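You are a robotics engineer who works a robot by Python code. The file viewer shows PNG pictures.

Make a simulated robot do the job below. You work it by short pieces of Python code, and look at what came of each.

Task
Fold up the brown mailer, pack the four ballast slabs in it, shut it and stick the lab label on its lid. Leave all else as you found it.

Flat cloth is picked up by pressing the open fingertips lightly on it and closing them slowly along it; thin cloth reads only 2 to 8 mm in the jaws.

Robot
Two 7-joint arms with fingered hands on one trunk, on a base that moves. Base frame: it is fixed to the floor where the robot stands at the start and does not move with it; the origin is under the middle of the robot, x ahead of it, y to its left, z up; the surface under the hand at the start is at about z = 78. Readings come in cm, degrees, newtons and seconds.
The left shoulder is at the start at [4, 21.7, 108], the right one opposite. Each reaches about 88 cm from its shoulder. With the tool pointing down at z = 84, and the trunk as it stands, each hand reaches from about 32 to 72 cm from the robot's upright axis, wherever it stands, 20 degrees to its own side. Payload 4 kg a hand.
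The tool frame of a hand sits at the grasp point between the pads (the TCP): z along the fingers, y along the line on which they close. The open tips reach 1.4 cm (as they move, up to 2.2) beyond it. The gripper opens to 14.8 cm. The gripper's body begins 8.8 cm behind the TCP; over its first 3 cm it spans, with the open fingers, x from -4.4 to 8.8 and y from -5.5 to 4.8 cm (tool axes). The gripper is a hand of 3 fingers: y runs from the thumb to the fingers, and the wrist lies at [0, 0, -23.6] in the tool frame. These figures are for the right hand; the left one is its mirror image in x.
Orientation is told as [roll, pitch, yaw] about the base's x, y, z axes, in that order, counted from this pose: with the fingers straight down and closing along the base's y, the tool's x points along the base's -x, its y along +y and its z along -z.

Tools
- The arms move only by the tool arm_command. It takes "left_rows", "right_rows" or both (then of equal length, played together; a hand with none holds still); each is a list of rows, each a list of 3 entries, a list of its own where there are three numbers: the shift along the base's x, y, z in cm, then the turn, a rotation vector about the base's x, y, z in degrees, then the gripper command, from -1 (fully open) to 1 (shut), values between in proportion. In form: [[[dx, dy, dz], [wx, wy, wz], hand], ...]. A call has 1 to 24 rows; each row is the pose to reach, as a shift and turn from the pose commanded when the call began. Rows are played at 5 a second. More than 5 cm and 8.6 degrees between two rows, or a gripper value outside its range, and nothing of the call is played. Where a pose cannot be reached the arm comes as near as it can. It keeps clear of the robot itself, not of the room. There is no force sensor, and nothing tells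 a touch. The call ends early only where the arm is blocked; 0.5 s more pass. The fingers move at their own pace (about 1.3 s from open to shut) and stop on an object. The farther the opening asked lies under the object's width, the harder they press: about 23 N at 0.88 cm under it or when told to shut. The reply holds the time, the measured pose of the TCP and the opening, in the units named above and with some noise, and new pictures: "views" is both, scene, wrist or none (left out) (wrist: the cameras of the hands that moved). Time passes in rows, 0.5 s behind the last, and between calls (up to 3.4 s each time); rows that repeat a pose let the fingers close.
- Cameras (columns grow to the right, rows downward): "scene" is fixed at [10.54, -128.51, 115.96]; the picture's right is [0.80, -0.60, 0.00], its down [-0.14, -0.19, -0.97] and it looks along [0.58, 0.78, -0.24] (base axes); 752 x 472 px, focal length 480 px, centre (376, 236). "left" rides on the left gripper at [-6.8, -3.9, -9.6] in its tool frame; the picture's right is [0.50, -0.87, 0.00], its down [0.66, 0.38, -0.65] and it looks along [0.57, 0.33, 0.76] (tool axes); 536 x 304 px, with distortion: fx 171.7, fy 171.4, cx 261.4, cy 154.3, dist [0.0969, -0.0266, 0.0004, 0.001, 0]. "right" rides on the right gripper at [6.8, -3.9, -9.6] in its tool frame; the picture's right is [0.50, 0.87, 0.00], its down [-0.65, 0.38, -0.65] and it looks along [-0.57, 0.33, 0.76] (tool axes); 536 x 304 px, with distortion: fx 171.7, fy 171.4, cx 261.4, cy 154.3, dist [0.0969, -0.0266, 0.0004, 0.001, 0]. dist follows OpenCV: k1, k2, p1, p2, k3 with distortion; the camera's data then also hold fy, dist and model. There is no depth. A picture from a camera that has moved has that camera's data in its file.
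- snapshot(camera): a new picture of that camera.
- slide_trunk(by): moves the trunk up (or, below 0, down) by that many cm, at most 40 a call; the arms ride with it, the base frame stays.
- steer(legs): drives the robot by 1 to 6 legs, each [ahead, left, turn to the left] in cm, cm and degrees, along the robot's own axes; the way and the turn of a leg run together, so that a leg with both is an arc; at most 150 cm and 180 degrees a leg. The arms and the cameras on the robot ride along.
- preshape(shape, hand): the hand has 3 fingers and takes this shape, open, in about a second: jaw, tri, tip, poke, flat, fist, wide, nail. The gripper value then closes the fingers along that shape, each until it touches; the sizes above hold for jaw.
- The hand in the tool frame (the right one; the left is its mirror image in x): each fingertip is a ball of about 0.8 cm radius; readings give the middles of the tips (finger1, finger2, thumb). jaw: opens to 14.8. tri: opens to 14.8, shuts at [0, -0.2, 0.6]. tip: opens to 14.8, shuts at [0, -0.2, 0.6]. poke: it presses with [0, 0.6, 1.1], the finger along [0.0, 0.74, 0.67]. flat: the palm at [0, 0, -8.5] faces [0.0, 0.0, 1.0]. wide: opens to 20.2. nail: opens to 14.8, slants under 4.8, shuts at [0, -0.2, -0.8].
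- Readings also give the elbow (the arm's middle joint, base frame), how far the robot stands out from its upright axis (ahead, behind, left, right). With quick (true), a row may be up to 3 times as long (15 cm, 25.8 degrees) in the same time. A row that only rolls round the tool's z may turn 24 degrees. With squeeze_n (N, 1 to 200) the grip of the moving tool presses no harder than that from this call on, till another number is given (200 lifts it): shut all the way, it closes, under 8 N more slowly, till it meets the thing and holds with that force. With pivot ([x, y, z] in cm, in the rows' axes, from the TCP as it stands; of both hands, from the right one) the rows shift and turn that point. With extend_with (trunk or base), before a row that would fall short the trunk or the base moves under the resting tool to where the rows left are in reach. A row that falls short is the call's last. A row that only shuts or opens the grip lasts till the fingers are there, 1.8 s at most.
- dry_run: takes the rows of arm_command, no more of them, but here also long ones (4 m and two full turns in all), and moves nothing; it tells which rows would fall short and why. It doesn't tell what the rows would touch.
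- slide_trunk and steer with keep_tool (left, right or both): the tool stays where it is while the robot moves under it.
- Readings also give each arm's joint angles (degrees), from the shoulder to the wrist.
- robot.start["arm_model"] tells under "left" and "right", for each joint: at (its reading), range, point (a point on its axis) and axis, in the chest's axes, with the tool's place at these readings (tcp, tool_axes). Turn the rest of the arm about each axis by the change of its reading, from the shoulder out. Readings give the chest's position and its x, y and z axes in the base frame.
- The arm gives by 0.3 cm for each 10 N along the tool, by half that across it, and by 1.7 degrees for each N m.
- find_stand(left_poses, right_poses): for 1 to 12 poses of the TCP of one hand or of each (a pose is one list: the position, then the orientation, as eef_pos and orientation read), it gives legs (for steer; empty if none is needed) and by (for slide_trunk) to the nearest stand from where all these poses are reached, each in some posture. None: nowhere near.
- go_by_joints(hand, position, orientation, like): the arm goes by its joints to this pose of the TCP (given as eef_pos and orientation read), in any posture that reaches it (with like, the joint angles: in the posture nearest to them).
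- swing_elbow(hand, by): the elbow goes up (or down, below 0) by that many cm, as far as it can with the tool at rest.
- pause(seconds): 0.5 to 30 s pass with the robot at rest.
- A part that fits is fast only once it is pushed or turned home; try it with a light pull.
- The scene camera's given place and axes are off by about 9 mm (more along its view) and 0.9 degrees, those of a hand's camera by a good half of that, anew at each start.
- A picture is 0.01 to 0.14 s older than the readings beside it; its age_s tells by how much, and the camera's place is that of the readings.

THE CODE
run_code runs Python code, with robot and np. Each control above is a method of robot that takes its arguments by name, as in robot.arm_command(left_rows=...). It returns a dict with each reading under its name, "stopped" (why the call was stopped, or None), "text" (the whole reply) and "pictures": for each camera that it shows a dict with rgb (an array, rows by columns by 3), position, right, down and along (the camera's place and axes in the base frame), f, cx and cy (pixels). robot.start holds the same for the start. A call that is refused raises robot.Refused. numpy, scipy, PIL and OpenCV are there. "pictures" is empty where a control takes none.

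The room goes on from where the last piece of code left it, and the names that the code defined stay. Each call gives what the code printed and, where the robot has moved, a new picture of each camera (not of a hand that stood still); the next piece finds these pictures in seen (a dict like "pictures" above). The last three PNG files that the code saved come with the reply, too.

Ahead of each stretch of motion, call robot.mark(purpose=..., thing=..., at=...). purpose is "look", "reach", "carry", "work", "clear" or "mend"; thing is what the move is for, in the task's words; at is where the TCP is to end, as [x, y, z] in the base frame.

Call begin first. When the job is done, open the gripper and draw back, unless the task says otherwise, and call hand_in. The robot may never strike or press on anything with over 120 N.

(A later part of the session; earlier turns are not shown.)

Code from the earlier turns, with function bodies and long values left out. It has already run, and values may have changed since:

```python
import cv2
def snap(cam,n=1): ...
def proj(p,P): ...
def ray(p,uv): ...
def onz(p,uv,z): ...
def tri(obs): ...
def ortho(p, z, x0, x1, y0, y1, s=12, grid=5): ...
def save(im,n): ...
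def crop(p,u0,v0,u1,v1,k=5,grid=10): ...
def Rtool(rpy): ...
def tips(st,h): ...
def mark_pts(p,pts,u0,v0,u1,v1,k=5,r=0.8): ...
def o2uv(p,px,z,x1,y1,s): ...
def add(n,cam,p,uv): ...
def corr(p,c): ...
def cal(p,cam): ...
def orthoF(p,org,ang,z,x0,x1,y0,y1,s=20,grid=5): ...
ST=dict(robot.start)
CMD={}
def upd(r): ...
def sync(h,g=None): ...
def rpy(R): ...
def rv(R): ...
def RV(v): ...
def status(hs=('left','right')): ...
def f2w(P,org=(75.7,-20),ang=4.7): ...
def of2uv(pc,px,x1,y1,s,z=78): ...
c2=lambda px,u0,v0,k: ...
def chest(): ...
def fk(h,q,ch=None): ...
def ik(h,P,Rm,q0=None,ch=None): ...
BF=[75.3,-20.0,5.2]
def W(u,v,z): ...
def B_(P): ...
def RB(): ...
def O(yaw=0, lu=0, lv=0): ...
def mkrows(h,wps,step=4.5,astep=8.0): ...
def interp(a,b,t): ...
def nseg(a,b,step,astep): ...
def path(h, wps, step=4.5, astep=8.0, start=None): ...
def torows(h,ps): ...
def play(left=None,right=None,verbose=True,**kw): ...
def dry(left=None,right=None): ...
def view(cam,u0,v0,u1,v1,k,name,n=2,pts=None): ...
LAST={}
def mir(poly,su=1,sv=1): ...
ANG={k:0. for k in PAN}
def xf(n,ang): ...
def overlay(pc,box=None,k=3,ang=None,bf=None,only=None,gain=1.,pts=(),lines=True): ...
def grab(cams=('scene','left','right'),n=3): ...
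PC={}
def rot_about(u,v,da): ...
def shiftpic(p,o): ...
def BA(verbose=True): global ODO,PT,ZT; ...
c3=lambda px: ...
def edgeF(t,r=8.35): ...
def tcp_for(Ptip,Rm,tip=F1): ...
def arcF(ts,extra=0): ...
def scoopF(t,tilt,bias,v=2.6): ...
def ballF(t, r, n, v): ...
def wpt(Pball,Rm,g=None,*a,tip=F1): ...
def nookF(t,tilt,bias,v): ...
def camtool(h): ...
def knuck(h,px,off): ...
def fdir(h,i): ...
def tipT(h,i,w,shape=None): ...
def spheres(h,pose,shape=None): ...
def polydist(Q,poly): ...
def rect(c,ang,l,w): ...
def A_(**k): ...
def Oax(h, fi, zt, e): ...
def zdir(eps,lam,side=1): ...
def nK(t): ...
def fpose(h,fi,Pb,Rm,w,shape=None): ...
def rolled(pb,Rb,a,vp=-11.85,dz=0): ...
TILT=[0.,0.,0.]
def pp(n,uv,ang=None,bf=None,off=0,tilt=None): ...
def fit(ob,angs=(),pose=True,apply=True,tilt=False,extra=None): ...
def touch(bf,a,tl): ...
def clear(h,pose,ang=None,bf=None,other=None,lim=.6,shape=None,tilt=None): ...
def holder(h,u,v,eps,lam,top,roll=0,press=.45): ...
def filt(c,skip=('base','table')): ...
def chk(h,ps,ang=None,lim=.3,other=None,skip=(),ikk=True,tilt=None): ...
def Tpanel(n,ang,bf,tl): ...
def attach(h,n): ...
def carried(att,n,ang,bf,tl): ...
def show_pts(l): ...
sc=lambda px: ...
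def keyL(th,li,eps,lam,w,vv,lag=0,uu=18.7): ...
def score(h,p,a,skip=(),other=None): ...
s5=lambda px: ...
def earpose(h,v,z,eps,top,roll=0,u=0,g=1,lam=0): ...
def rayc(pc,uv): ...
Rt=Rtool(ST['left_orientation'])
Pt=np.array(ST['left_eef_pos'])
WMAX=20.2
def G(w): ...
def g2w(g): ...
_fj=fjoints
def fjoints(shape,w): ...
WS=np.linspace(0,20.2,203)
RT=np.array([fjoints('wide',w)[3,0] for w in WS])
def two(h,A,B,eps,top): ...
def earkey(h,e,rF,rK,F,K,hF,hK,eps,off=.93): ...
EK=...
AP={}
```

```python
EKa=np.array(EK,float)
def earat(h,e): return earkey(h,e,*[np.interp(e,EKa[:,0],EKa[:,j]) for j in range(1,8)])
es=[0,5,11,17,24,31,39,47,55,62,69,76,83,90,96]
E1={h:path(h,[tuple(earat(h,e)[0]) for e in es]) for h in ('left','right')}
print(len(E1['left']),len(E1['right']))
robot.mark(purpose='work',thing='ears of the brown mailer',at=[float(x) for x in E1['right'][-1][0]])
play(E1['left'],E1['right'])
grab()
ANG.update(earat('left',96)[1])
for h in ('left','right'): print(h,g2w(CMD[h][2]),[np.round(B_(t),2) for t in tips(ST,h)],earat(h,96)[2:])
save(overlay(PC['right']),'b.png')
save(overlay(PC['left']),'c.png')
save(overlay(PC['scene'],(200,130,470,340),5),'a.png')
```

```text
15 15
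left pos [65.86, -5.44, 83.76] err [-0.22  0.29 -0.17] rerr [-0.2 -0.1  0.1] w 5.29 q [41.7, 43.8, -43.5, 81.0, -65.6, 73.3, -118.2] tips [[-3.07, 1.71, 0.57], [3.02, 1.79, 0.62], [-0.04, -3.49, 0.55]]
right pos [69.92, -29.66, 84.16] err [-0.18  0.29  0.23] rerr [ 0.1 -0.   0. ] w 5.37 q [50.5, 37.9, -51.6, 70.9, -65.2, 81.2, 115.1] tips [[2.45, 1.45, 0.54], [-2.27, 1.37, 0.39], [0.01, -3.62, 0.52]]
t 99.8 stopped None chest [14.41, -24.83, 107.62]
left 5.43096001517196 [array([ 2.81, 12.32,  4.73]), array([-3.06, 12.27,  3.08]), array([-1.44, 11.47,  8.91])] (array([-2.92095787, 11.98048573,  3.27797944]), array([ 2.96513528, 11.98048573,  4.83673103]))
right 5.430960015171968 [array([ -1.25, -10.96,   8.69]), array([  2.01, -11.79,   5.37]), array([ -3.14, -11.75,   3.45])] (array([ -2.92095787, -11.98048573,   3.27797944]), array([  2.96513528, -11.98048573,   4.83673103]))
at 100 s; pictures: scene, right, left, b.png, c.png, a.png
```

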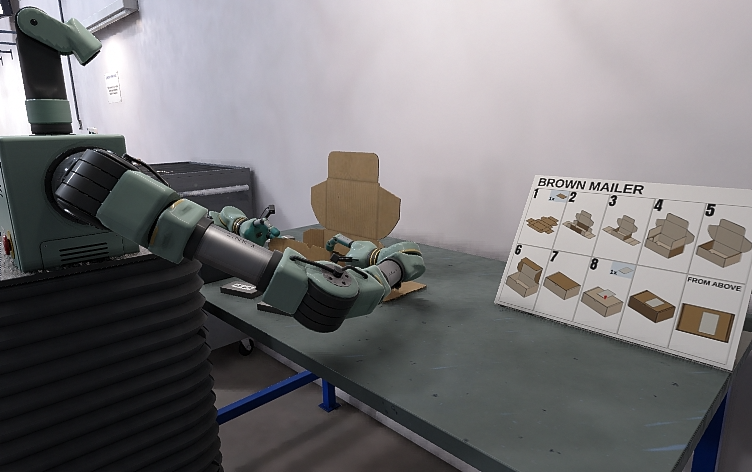

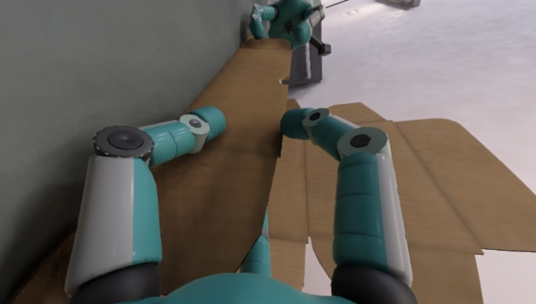

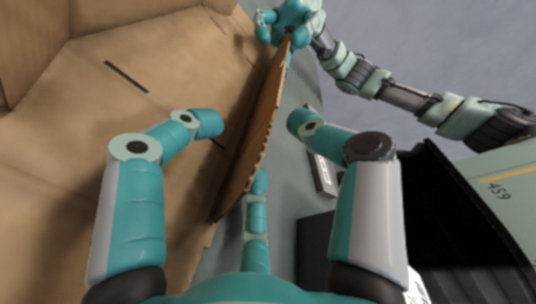

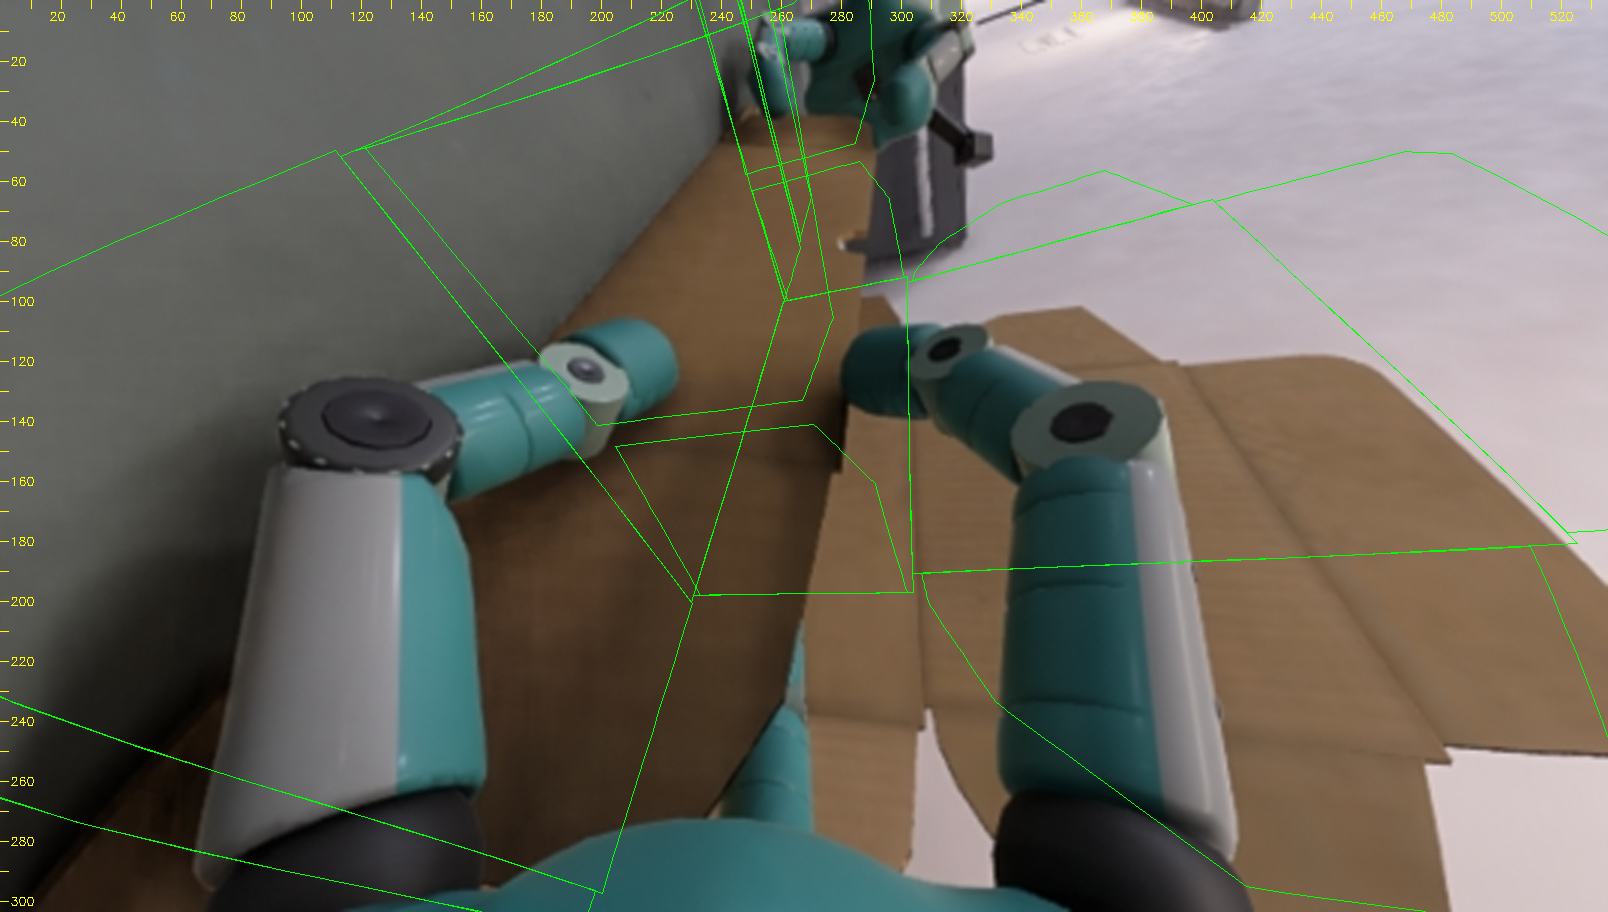

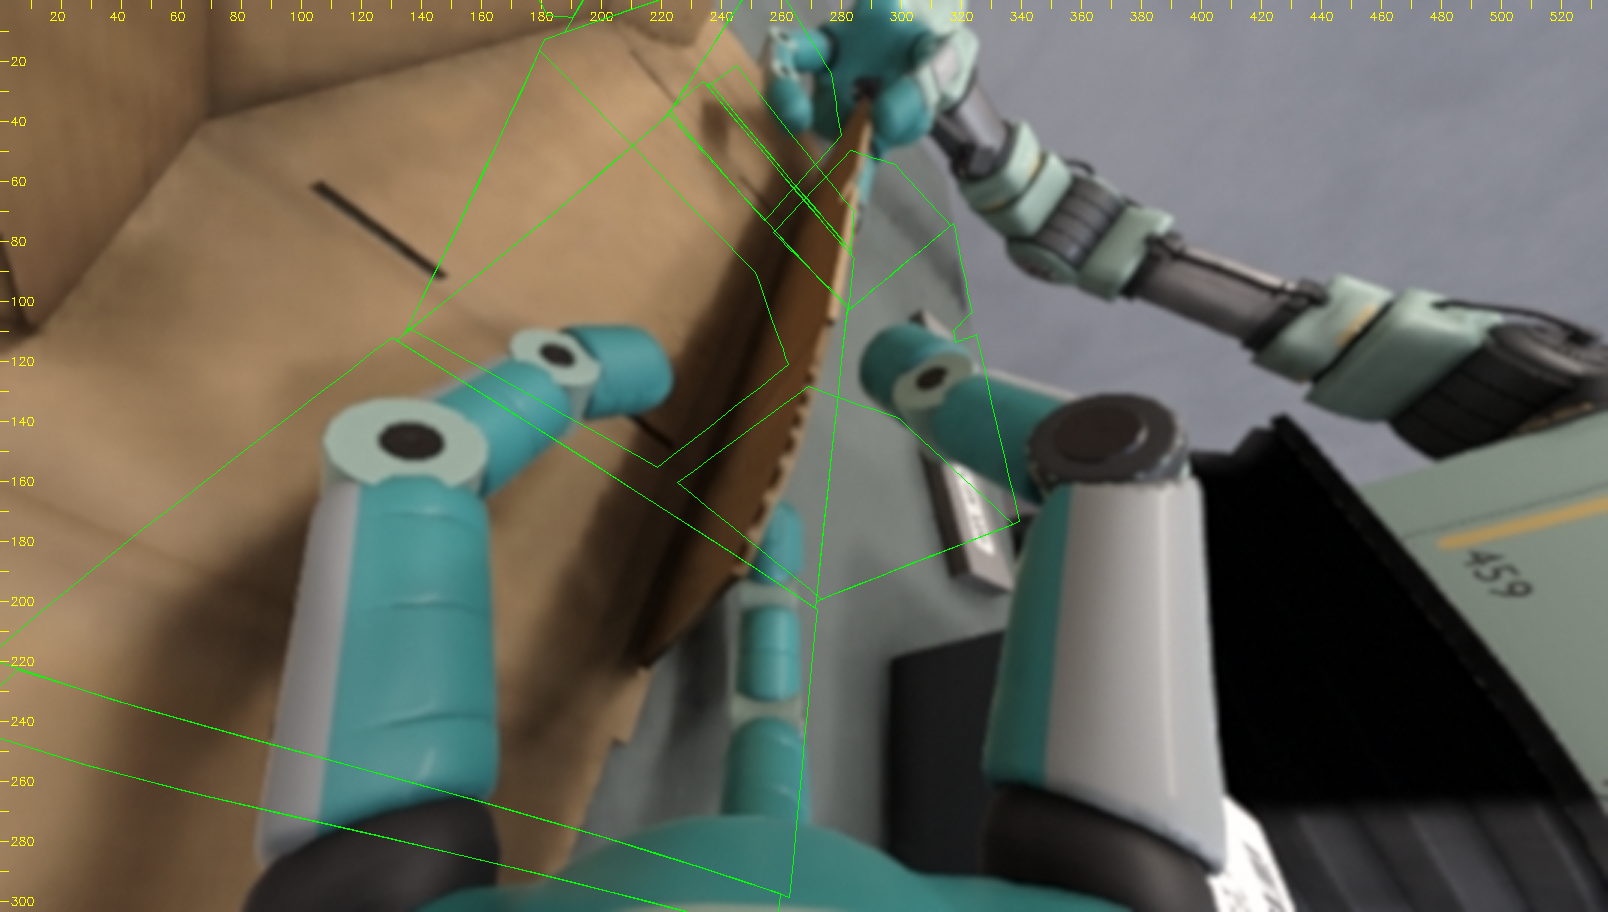

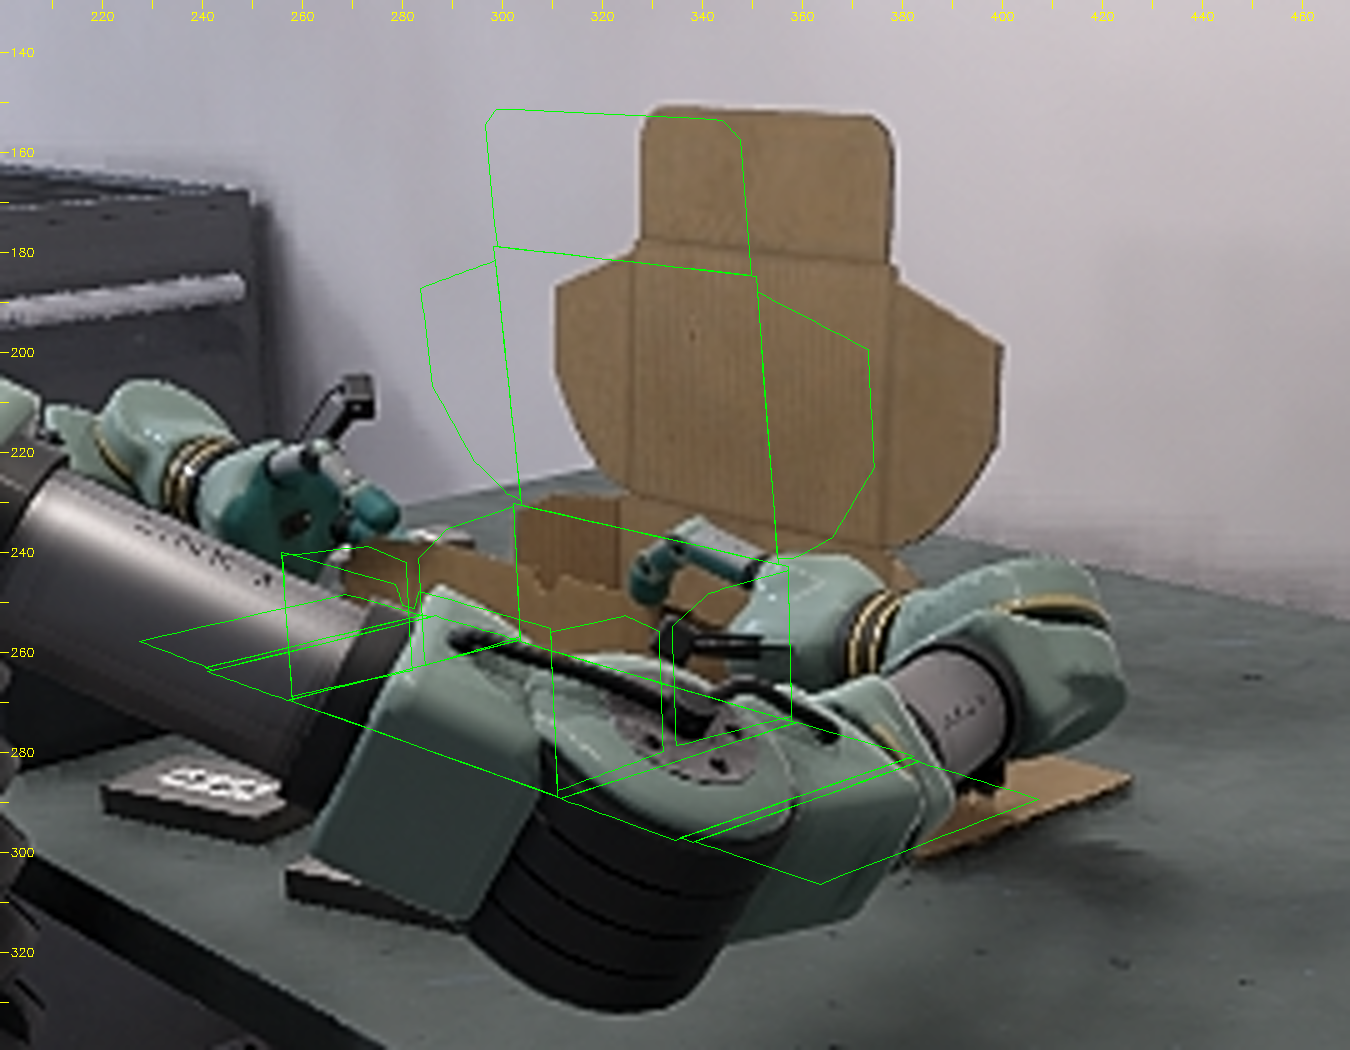

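```python
print({k:v for k,v in ST.items() if 'elbow' in k})
BF[:]=[74.2,-16.8,9.4];ANG.update(F=97,K=82,lid=4,eFL=3,eFR=3,eKL=50,eKR=40)
ob=[('base',(5.6,11.3),'left',c3((315,185))),('base',(2.45,11.3),'left',c3((445,276))),('base',(-5.6,11.3),'left',c3((676,447))),('base',(7.75,11.6),'left',c3((205,125))),('oL',(-7.85,20.2),'left',c3((625,742))),('eFL',(-8.05,18.9),'left',c3((640,668))),('F',(-16.1,11.55),'left',c3((833,322))),
('F',(-16.1,-11.55),'right',c3((842,472))),('F',(-15.1,0),'right',c3((838,244))),('lid',(16.2,-11),'right',c3((928,708))),('lid',(31.2,-10.8),'right',c3((1450,762))),('lid',(31.2,10.8),'right',c3((1175,362))),
('flR',(28.2,-18.4),'scene',s5((1003,345))),('lid',(31.2,-10.8),'scene',s5((897,266))),('lid',(31.2,10.8),'scene',s5((638,240))),('flL',(28.2,18.4),'scene',s5((555,288))),('iR',(7.2,-28.95),'scene',s5((1131,777))),('F',(-15.1,0),'scene',s5((545,585))),('eKL',(14.3,18.9),'scene',s5((516,510))),('eKL',(8.05,18.9),'left',c3((30,330)))]
fit(ob,('F','K','lid','eFL','eKL'),tilt=True)
save(overlay(PC['right']),'b.png')
save(overlay(PC['left']),'c.png')
save(overlay(PC['scene'],(200,130,470,340),5),'a.png')
for h in ('left','right'): print(h,[np.round(B_(t),2) for t in tips(ST,h)],clear(h,CMD[h],lim=.4))
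```

```text
{'left_elbow': [33.43, 23.03, 88.48], 'right_elbow': [46.86, -63.84, 89.95]}
[ 74.23 -19.03   8.06] [-0.16 -0.09 -0.25] {'F': 105.1, 'K': 83.0, 'lid': 3.5, 'eFL': 1.7, 'eKL': 22.5} [2.5 2.8 2.6 1.4 1.8 2.9 0.4 1.1 1.5 3.5 1.4 1.4 1.2 0.5 0.4 1.4 2.5 1.9
 0.6 1.9]
left [array([-2.95, 14.44,  4.73]), array([-8.81, 14.25,  3.08]), array([-7.17, 13.49,  8.91])] {}
right [array([-6.45, -8.93,  8.69]), array([-3.18, -9.69,  5.37]), array([-8.32, -9.77,  3.45])] {'thtip/F': 0.3, 'palm/eFR': -0.1}
at 100 s; pictures: b.png, c.png, a.png
```

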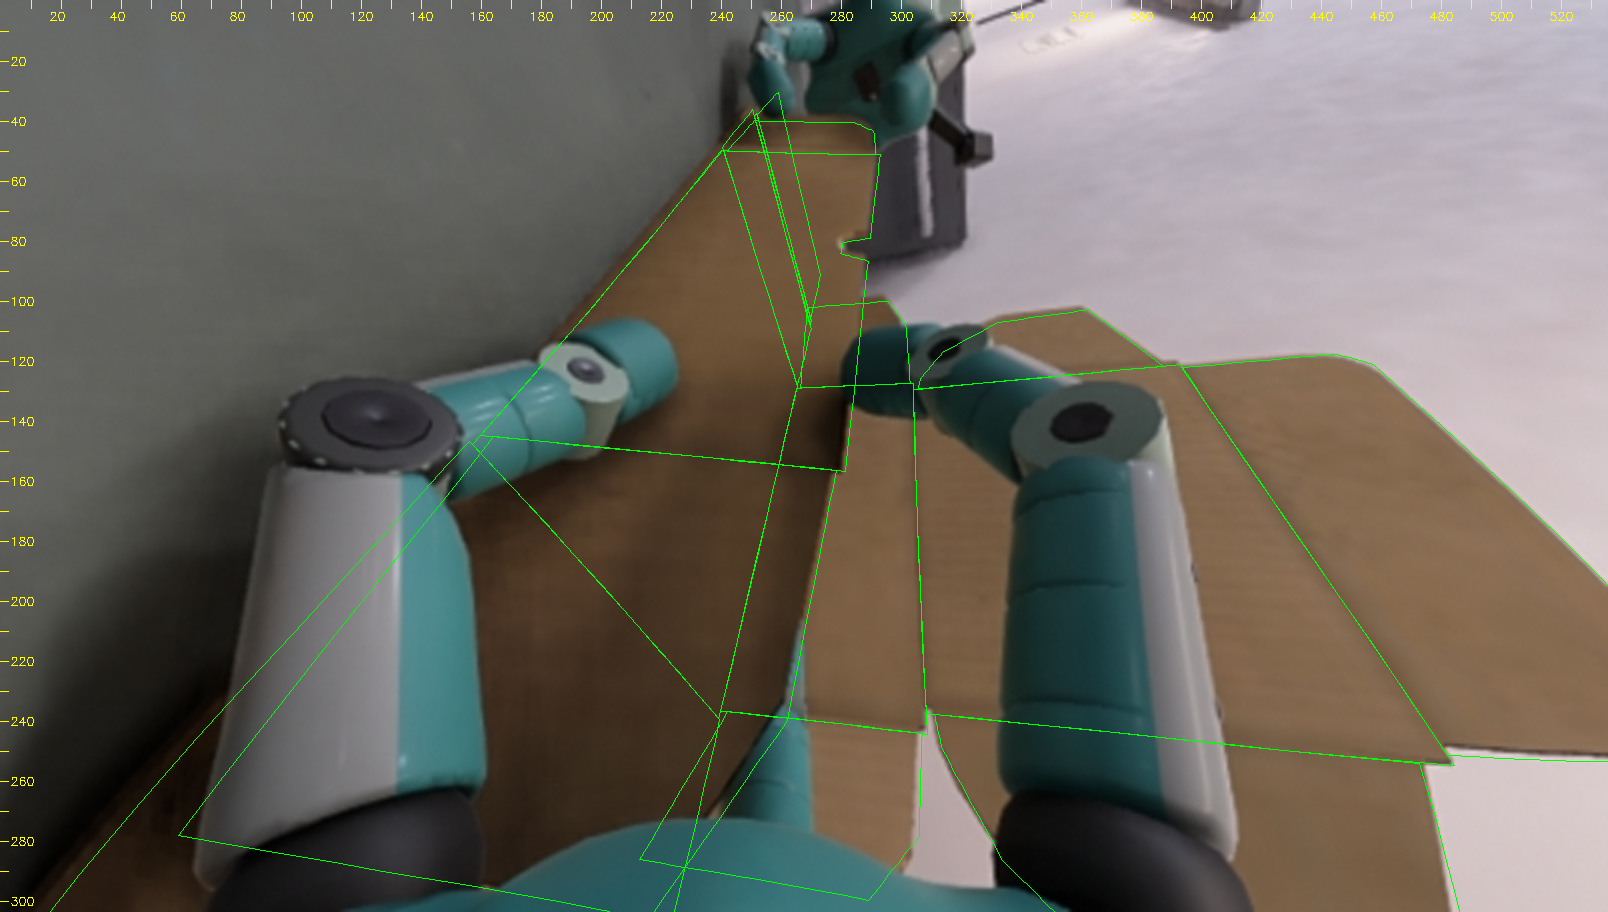

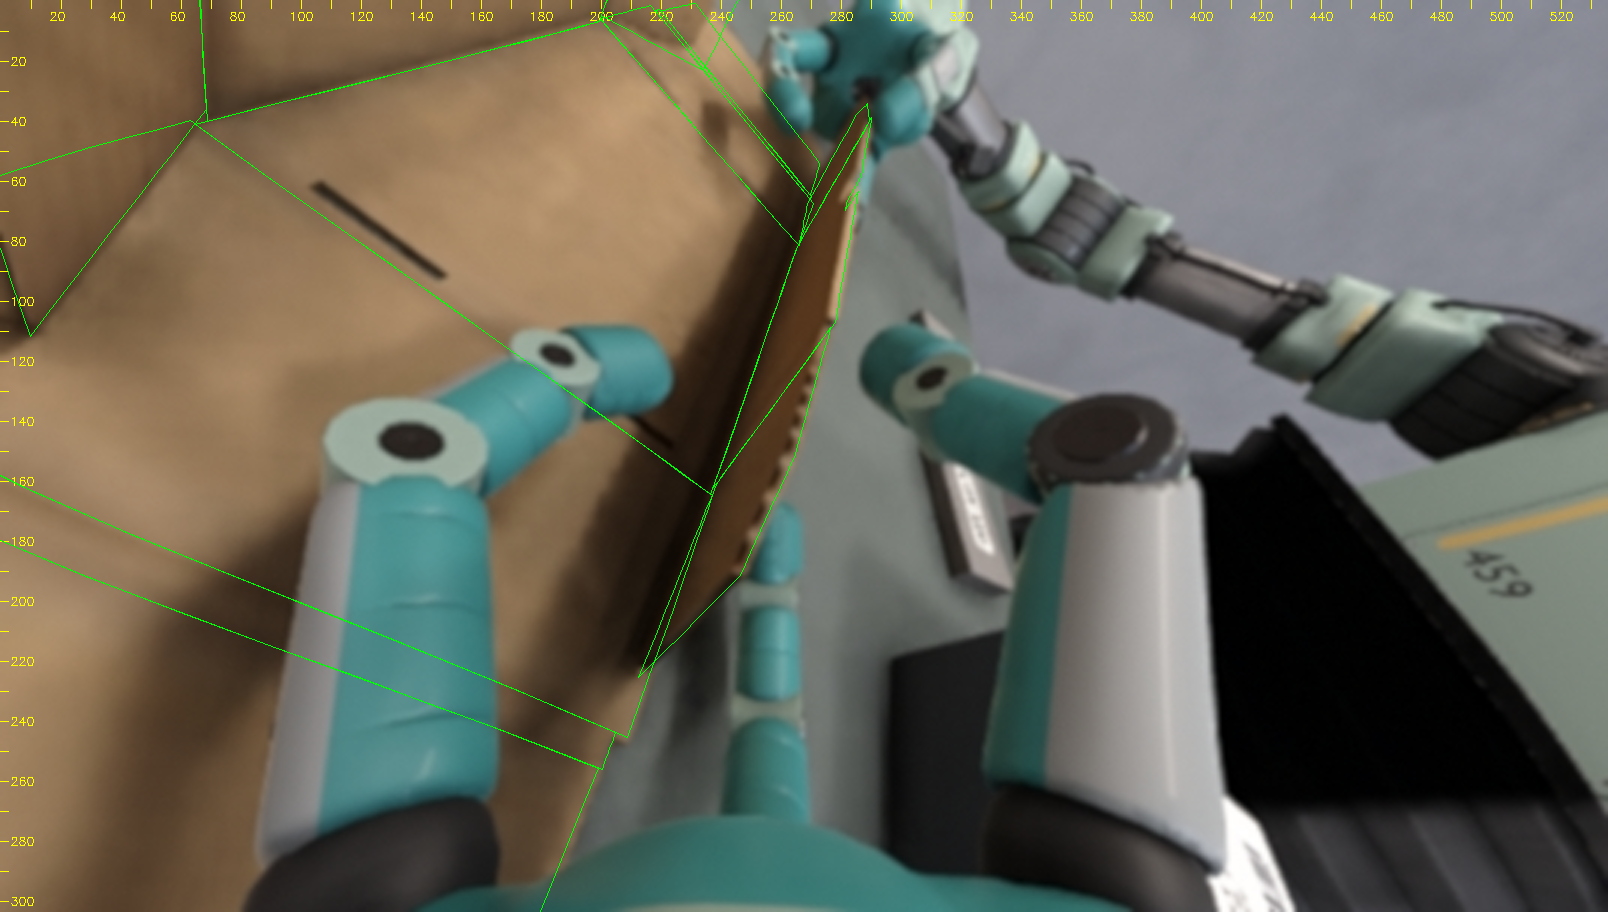

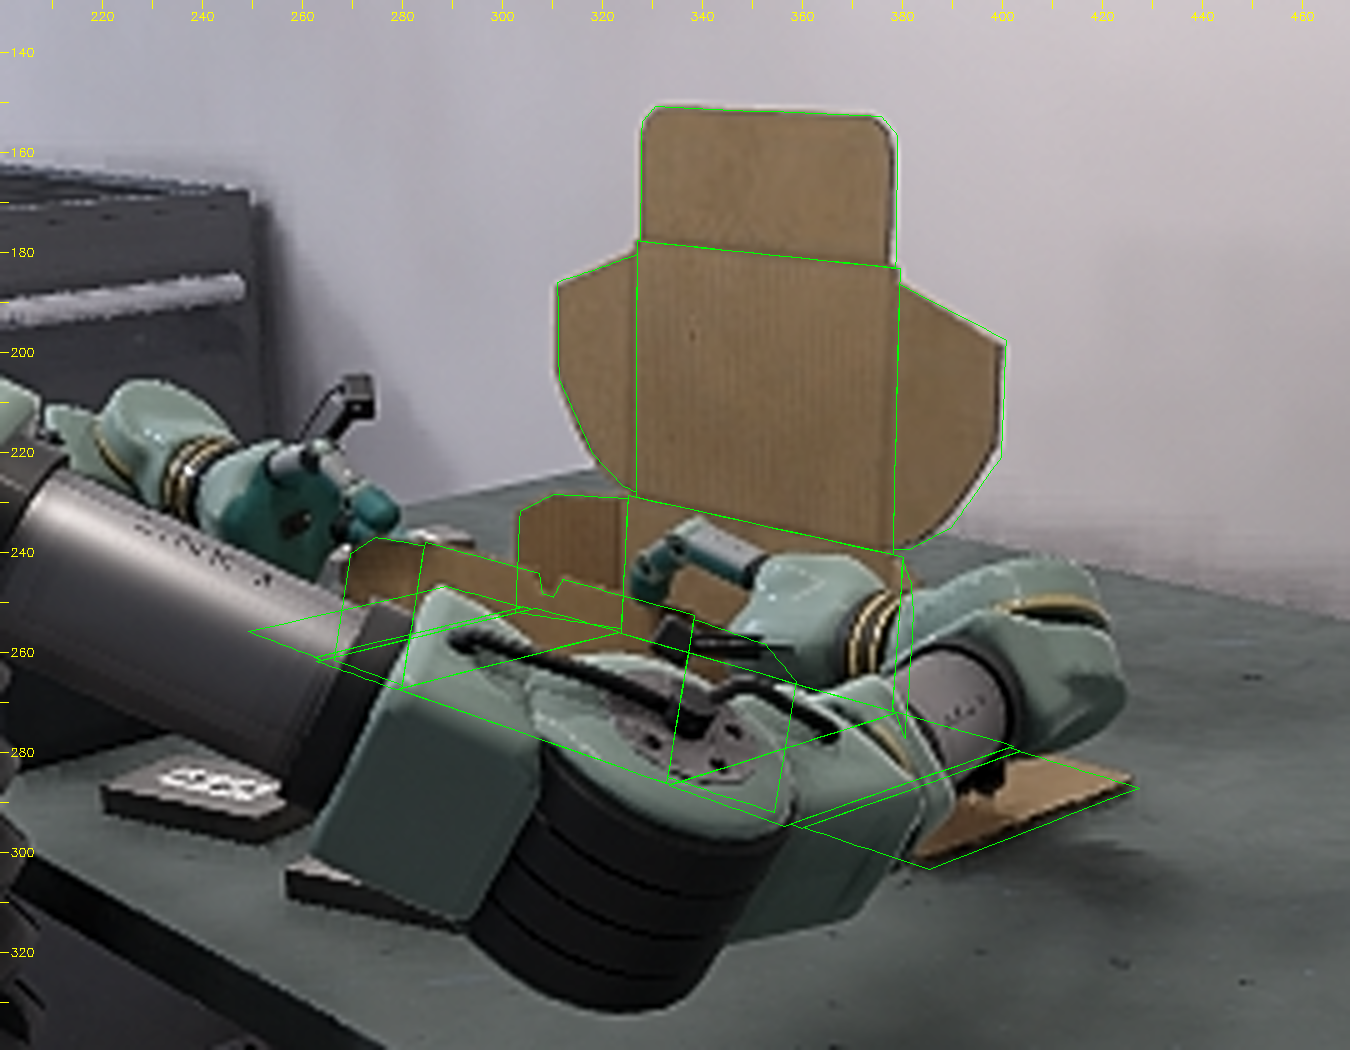

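```python
TILT[:]=[0,0,0];ANG.update(eFR=2,eKR=20)
BFa=list(BF);c=W(-3.6,0,0);BFn=[float(c[0]),float(c[1]),5.2]
TOP={'left':2,'right':0};INN={'left':0,'right':1}
def cage(h,Pb,w,roll,eps=10,lam=0):
    s=1 if h=='left' else -1;r=np.radians(roll)
    return fpose(h,INN[h],(Pb[0],s*Pb[1],Pb[2]),Oax(h,TOP[h],zdir(eps,lam,s),[-np.sin(r),0,np.cos(r)]),w)
PU={}
for h in ('left','right'):
    BF[:]=BFa
    a1=cage(h,(-4.8,11.4,6.4),4.6,27)
    BF[:]=BFn;s=1 if h=='left' else -1
    a2=cage(h,(-7.9,11.0,6.6),4.2,33,lam=-3)
    a3=cage(h,(-5.5,13.5,6.3),6.0,25)
    a4=cage(h,(1.5,19.5,5.0),12,12,12)
    a5=two(h,(-10.5,s*20.8,2.8),(7.8,s*20.8,3.8),14,TOP[h])
    PU[h]=path(h,[tuple(a1)+(1.2,3),tuple(a2)+(.9,8),tuple(a3)+(2.5,2),tuple(a4)+(3,3),tuple(a5)+(3,3)])
    print(h,len(PU[h]),g2w(a5[2]))
    BF[:]=BFa;chk(h,PU[h][:3],lim=.3)
    BF[:]=BFn;chk(h,PU[h][10:],A_(F=80),lim=.6)
BF[:]=BFa
```

```text
left 19 19.3118852394848
2 {'f1tip/F': 0.3} 
last q [  43.4   41.5  -44.6   82.7  -68.7   74.7 -127.8]
0 {'f1tip/F': 0.1, 'f1tip/eFL': 0.2} 
last q [  54.4   43.3  -50.6   66.6  -70.    91.5 -115.7]
right 19 19.3118852394848
2 {'f2tip/F': 0.3} 
last q [ 49.   41.1 -50.1  73.7 -66.1  83.8 102.5]
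0 {'f2tip/F': 0.1, 'f2tip/eFR': 0.2} 
last q [ 54.   46.3 -52.6  68.6 -66.2  88.7 124.4]
at 100 s; pictures: none, as the robot has not moved
```

```python
robot.mark(purpose='mend',thing='front wall of the brown mailer',at=[float(x) for x in PU['right'][-1][0]])
play(PU['left'],PU['right'])
grab()
BF[:]=BFn;ANG.update(F=80)
save(overlay(PC['right']),'b.png')
save(overlay(PC['left']),'c.png')
save(overlay(PC['scene'],(200,130,470,340),5),'a.png')
```

```text
left pos [67.1, -1.02, 86.2] err [-0.27  0.13 -0.1 ] rerr [-0.1  0.1  0.2] w 18.4 q [53.0, 44.6, -49.5, 69.1, -69.6, 90.4, -114.7] tips [[-8.89, 5.03, -0.71], [8.91, 5.09, -0.74], [-0.01, -10.34, -0.81]]
right pos [70.59, -38.21, 86.64] err [-0.15 -0.    0.34] rerr [-0.3  0.2 -0.1] w 18.45 q [54.3, 47.8, -53.5, 71.8, -64.6, 86.2, 126.6] tips [[8.89, 5.07, -0.68], [-8.95, 5.1, -0.74], [0.08, -10.11, -0.66]]
t 104.5 stopped None chest [14.44, -24.86, 107.61]
at 105 s; pictures: scene, right, left, b.png, c.png, a.png
```

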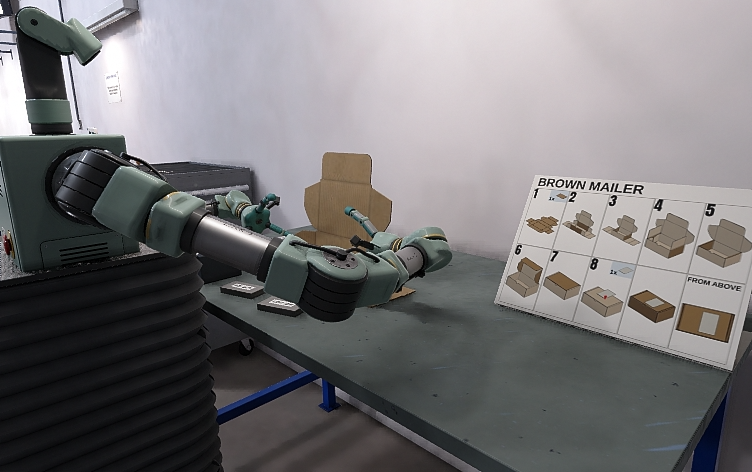

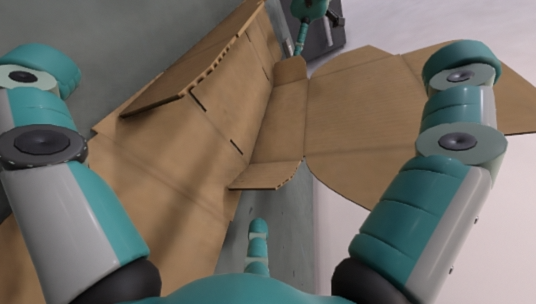

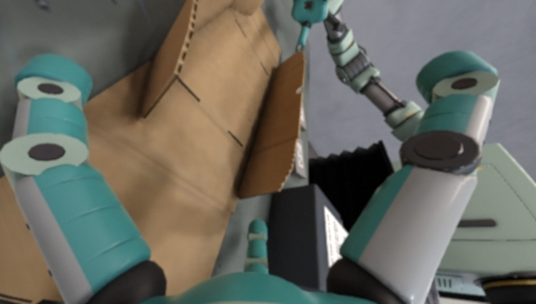

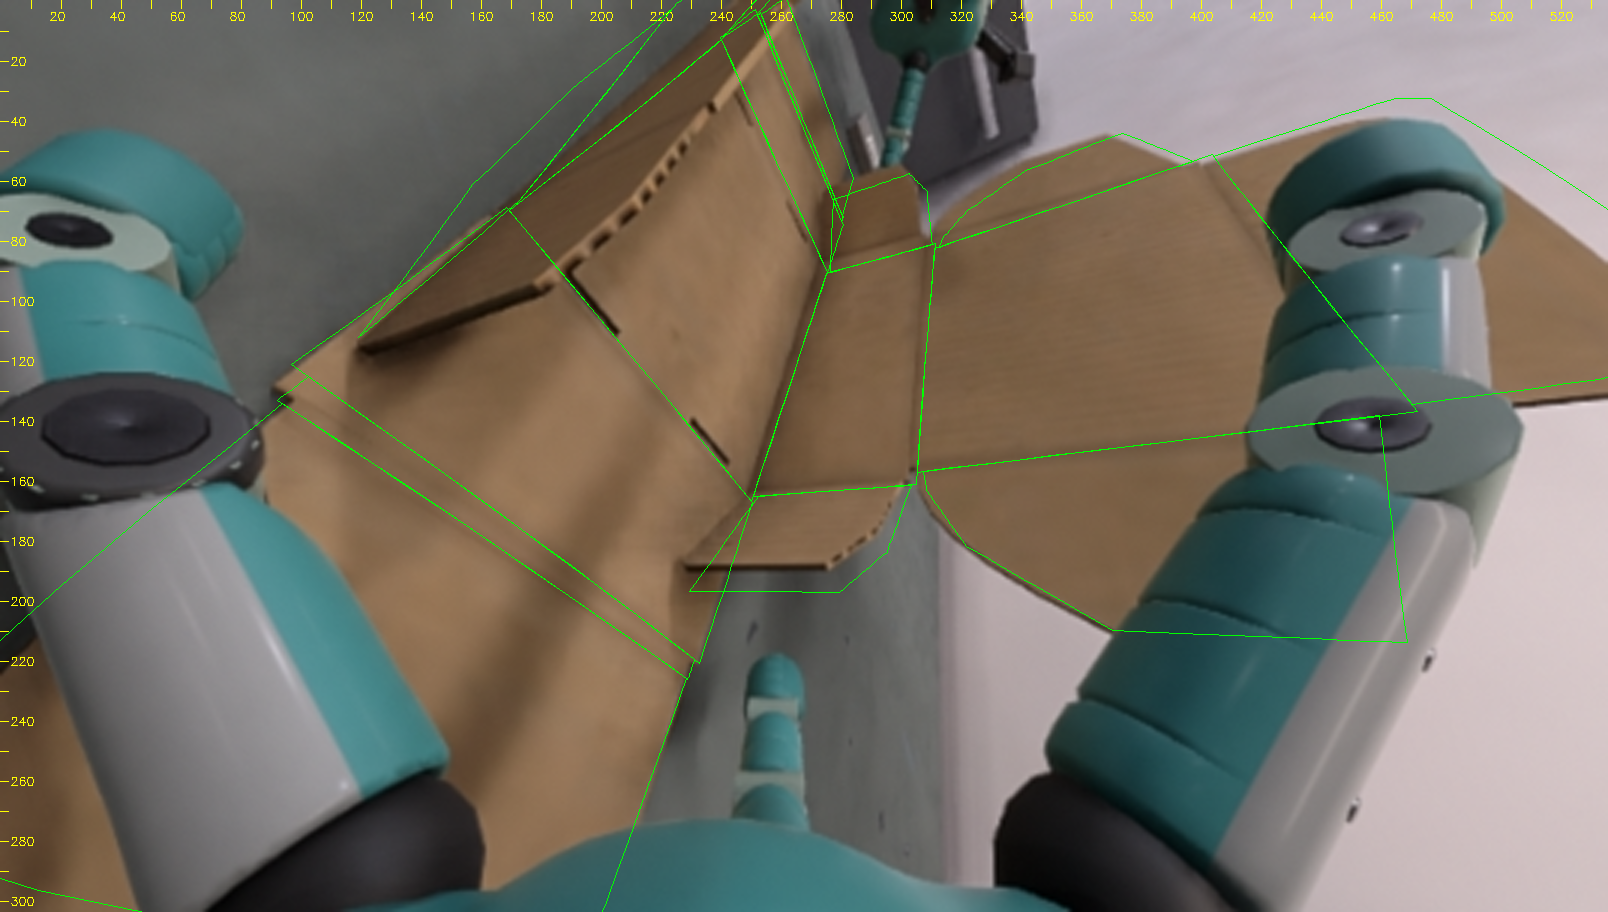

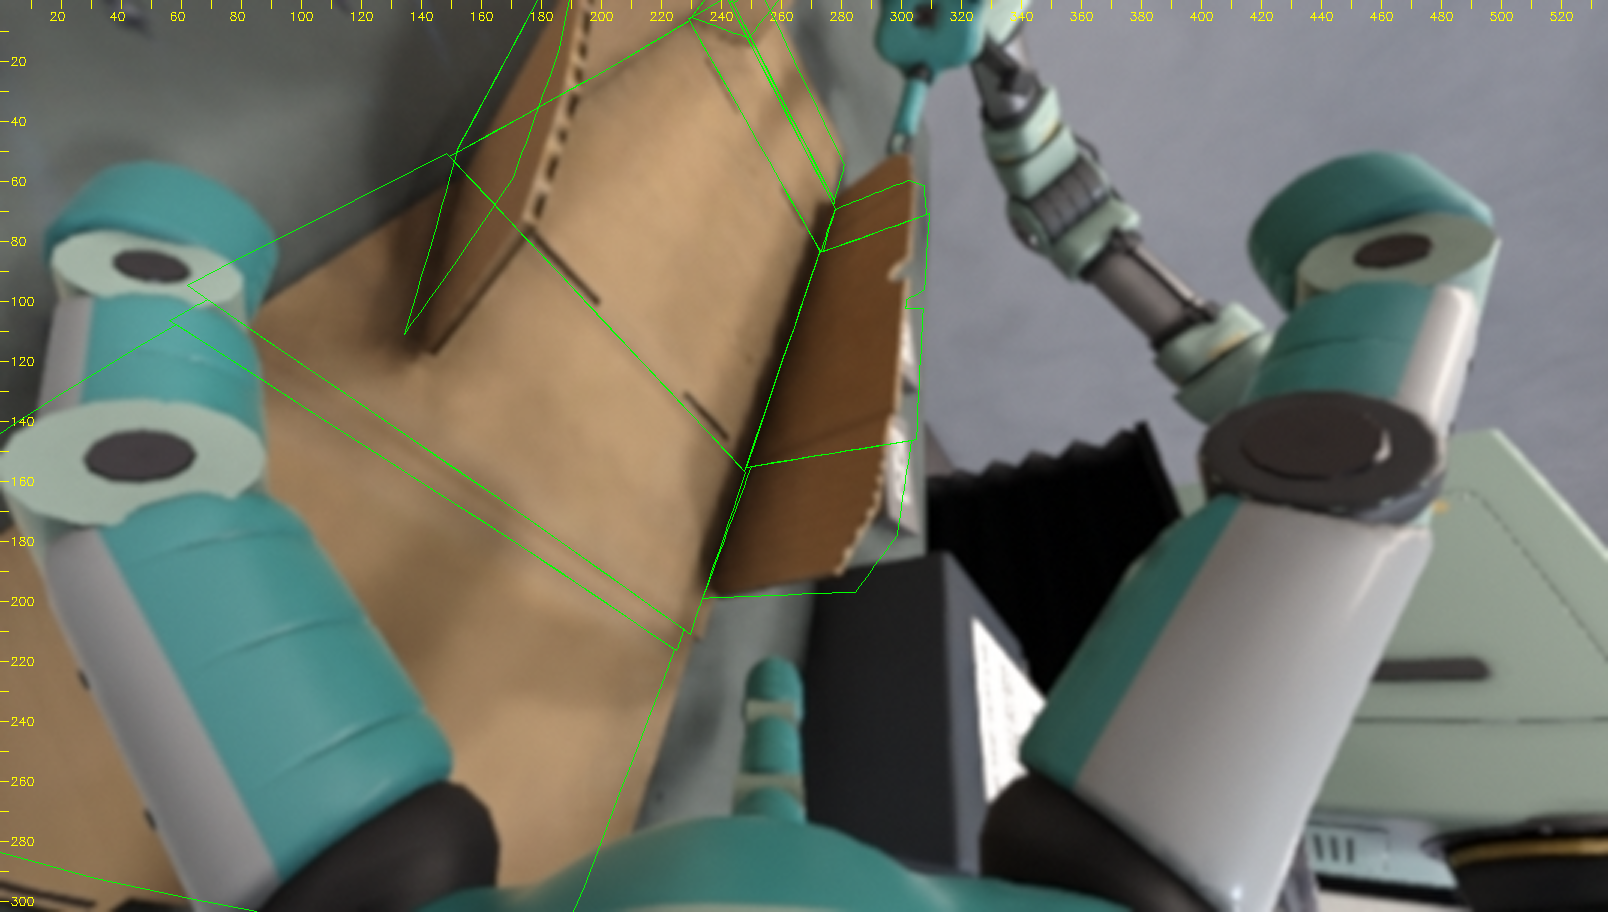

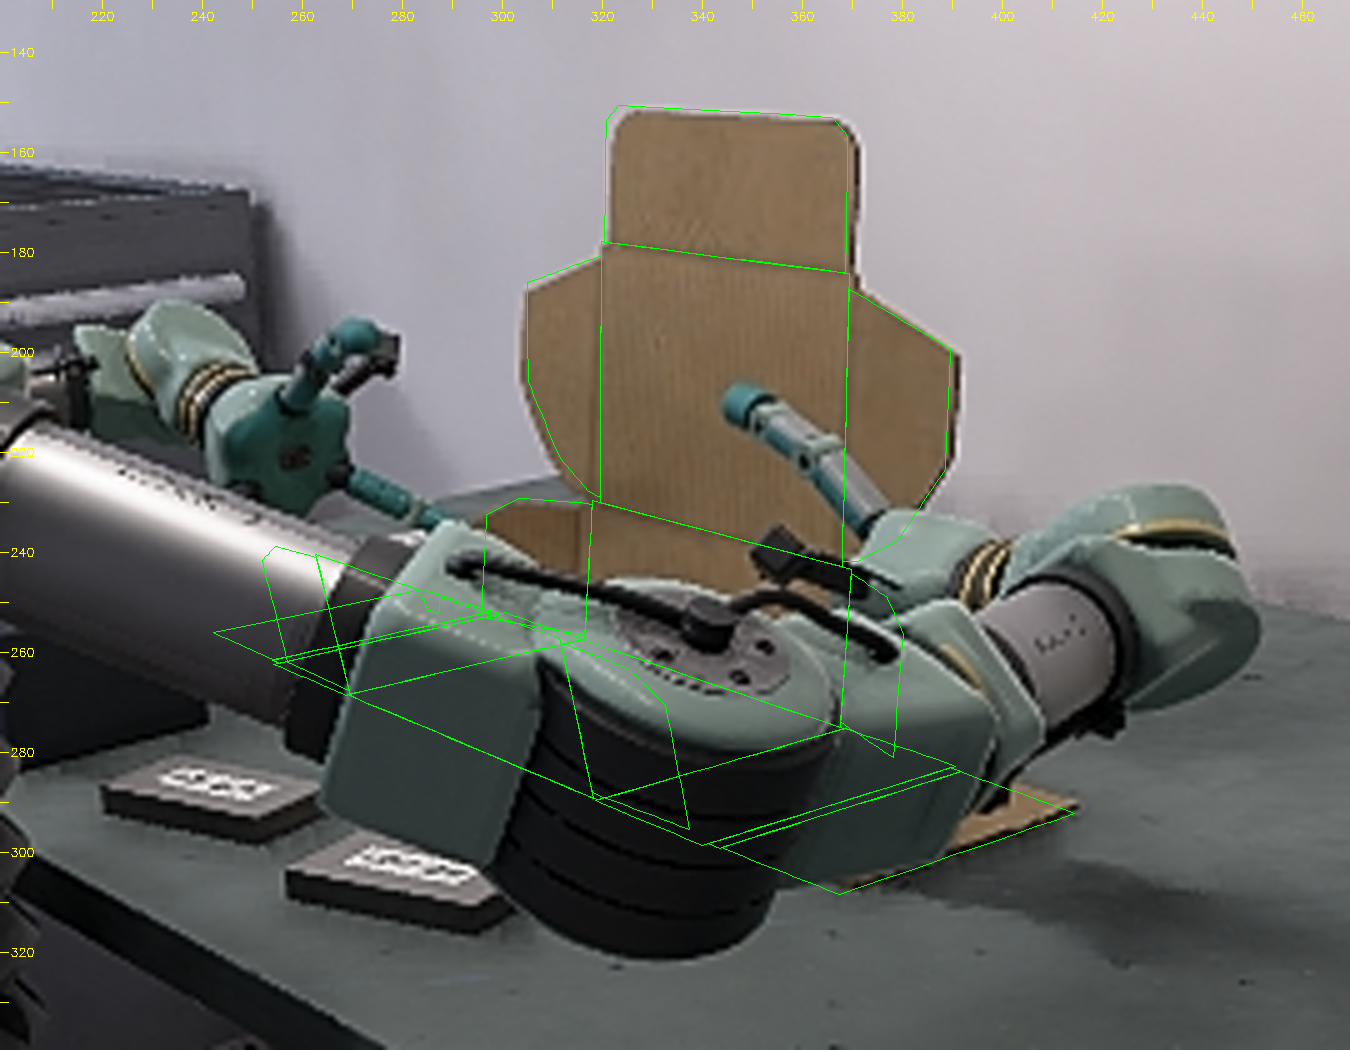

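```python
ob=[('base',(-5.6,-11.3),'right',c3((570,272))),('base',(-2.45,-11.3),'right',c3((618,335))),('base',(2.45,-11.3),'right',c3((692,420))),('base',(5.6,-11.3),'right',c3((727,464))),('oR',(-7.85,-20.2),'right',c3((273,386))),('eFR',(-8.05,-18.9),'right',c3((358,348))),('eFR',(-14.3,-18.9),'right',c3((545,288))),('F',(-16.1,-11.55),'right',c3((715,108))),('eKR',(8.05,-18.9),'right',c3((685,567))),('eKR',(14.3,-18.9),'right',c3((830,568))),('base',(2.45,11.3),'right',c3((787,200))),('base',(5.6,11.3),'right',c3((806,242))),
('base',(5.6,11.3),'left',c3((530,228))),('base',(2.45,11.3),'left',c3((598,302))),('base',(-2.45,11.3),'left',c3((686,393))),('base',(-5.6,11.3),'left',c3((728,440))),('eKL',(8.05,18.9),'left',c3((428,352))),('eKL',(14.3,18.9),'left',c3((528,228))),('eFL',(-8.05,18.9),'left',c3((708,594))),('eFL',(-14.3,18.9),'left',c3((840,574))),('F',(-15.1,0),'left',c3((890,272))),('oL',(-7.85,20.2),'left',c3((700,640))),
('flR',(28.2,-18.4),'scene',s5((960,355))),('flL',(28.2,18.4),'scene',s5((526,292))),('iR',(7.2,-28.95),'scene',s5((1080,806)))]
ANG.update(F=94)
fit(ob,('F','K','lid','eFL','eKL','eFR','eKR'))
save(overlay(PC['right']),'b.png')
save(overlay(PC['left']),'c.png')
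print(LAST['left'].keys())
```

```text
[ 70.37 -19.68   6.63] [0 0 0] {'F': 94.9, 'K': 84.4, 'lid': -2.4, 'eFL': 3.0, 'eKL': 21.2, 'eFR': 1.6, 'eKR': 27.9} [3.5 1.6 1.  1.5 5.6 1.5 0.8 3.7 1.7 0.6 1.4 1.4 0.8 1.2 0.4 0.7 1.7 5.8
 1.6 2.6 2.2 2.3 1.6 1.8 0.8]
dict_keys(['position', 'right', 'down', 'along', 'f', 'cx', 'cy', 'fy', 'dist', 'model', 'age_s', 'rgb'])
at 105 s; pictures: b.png, c.png
```

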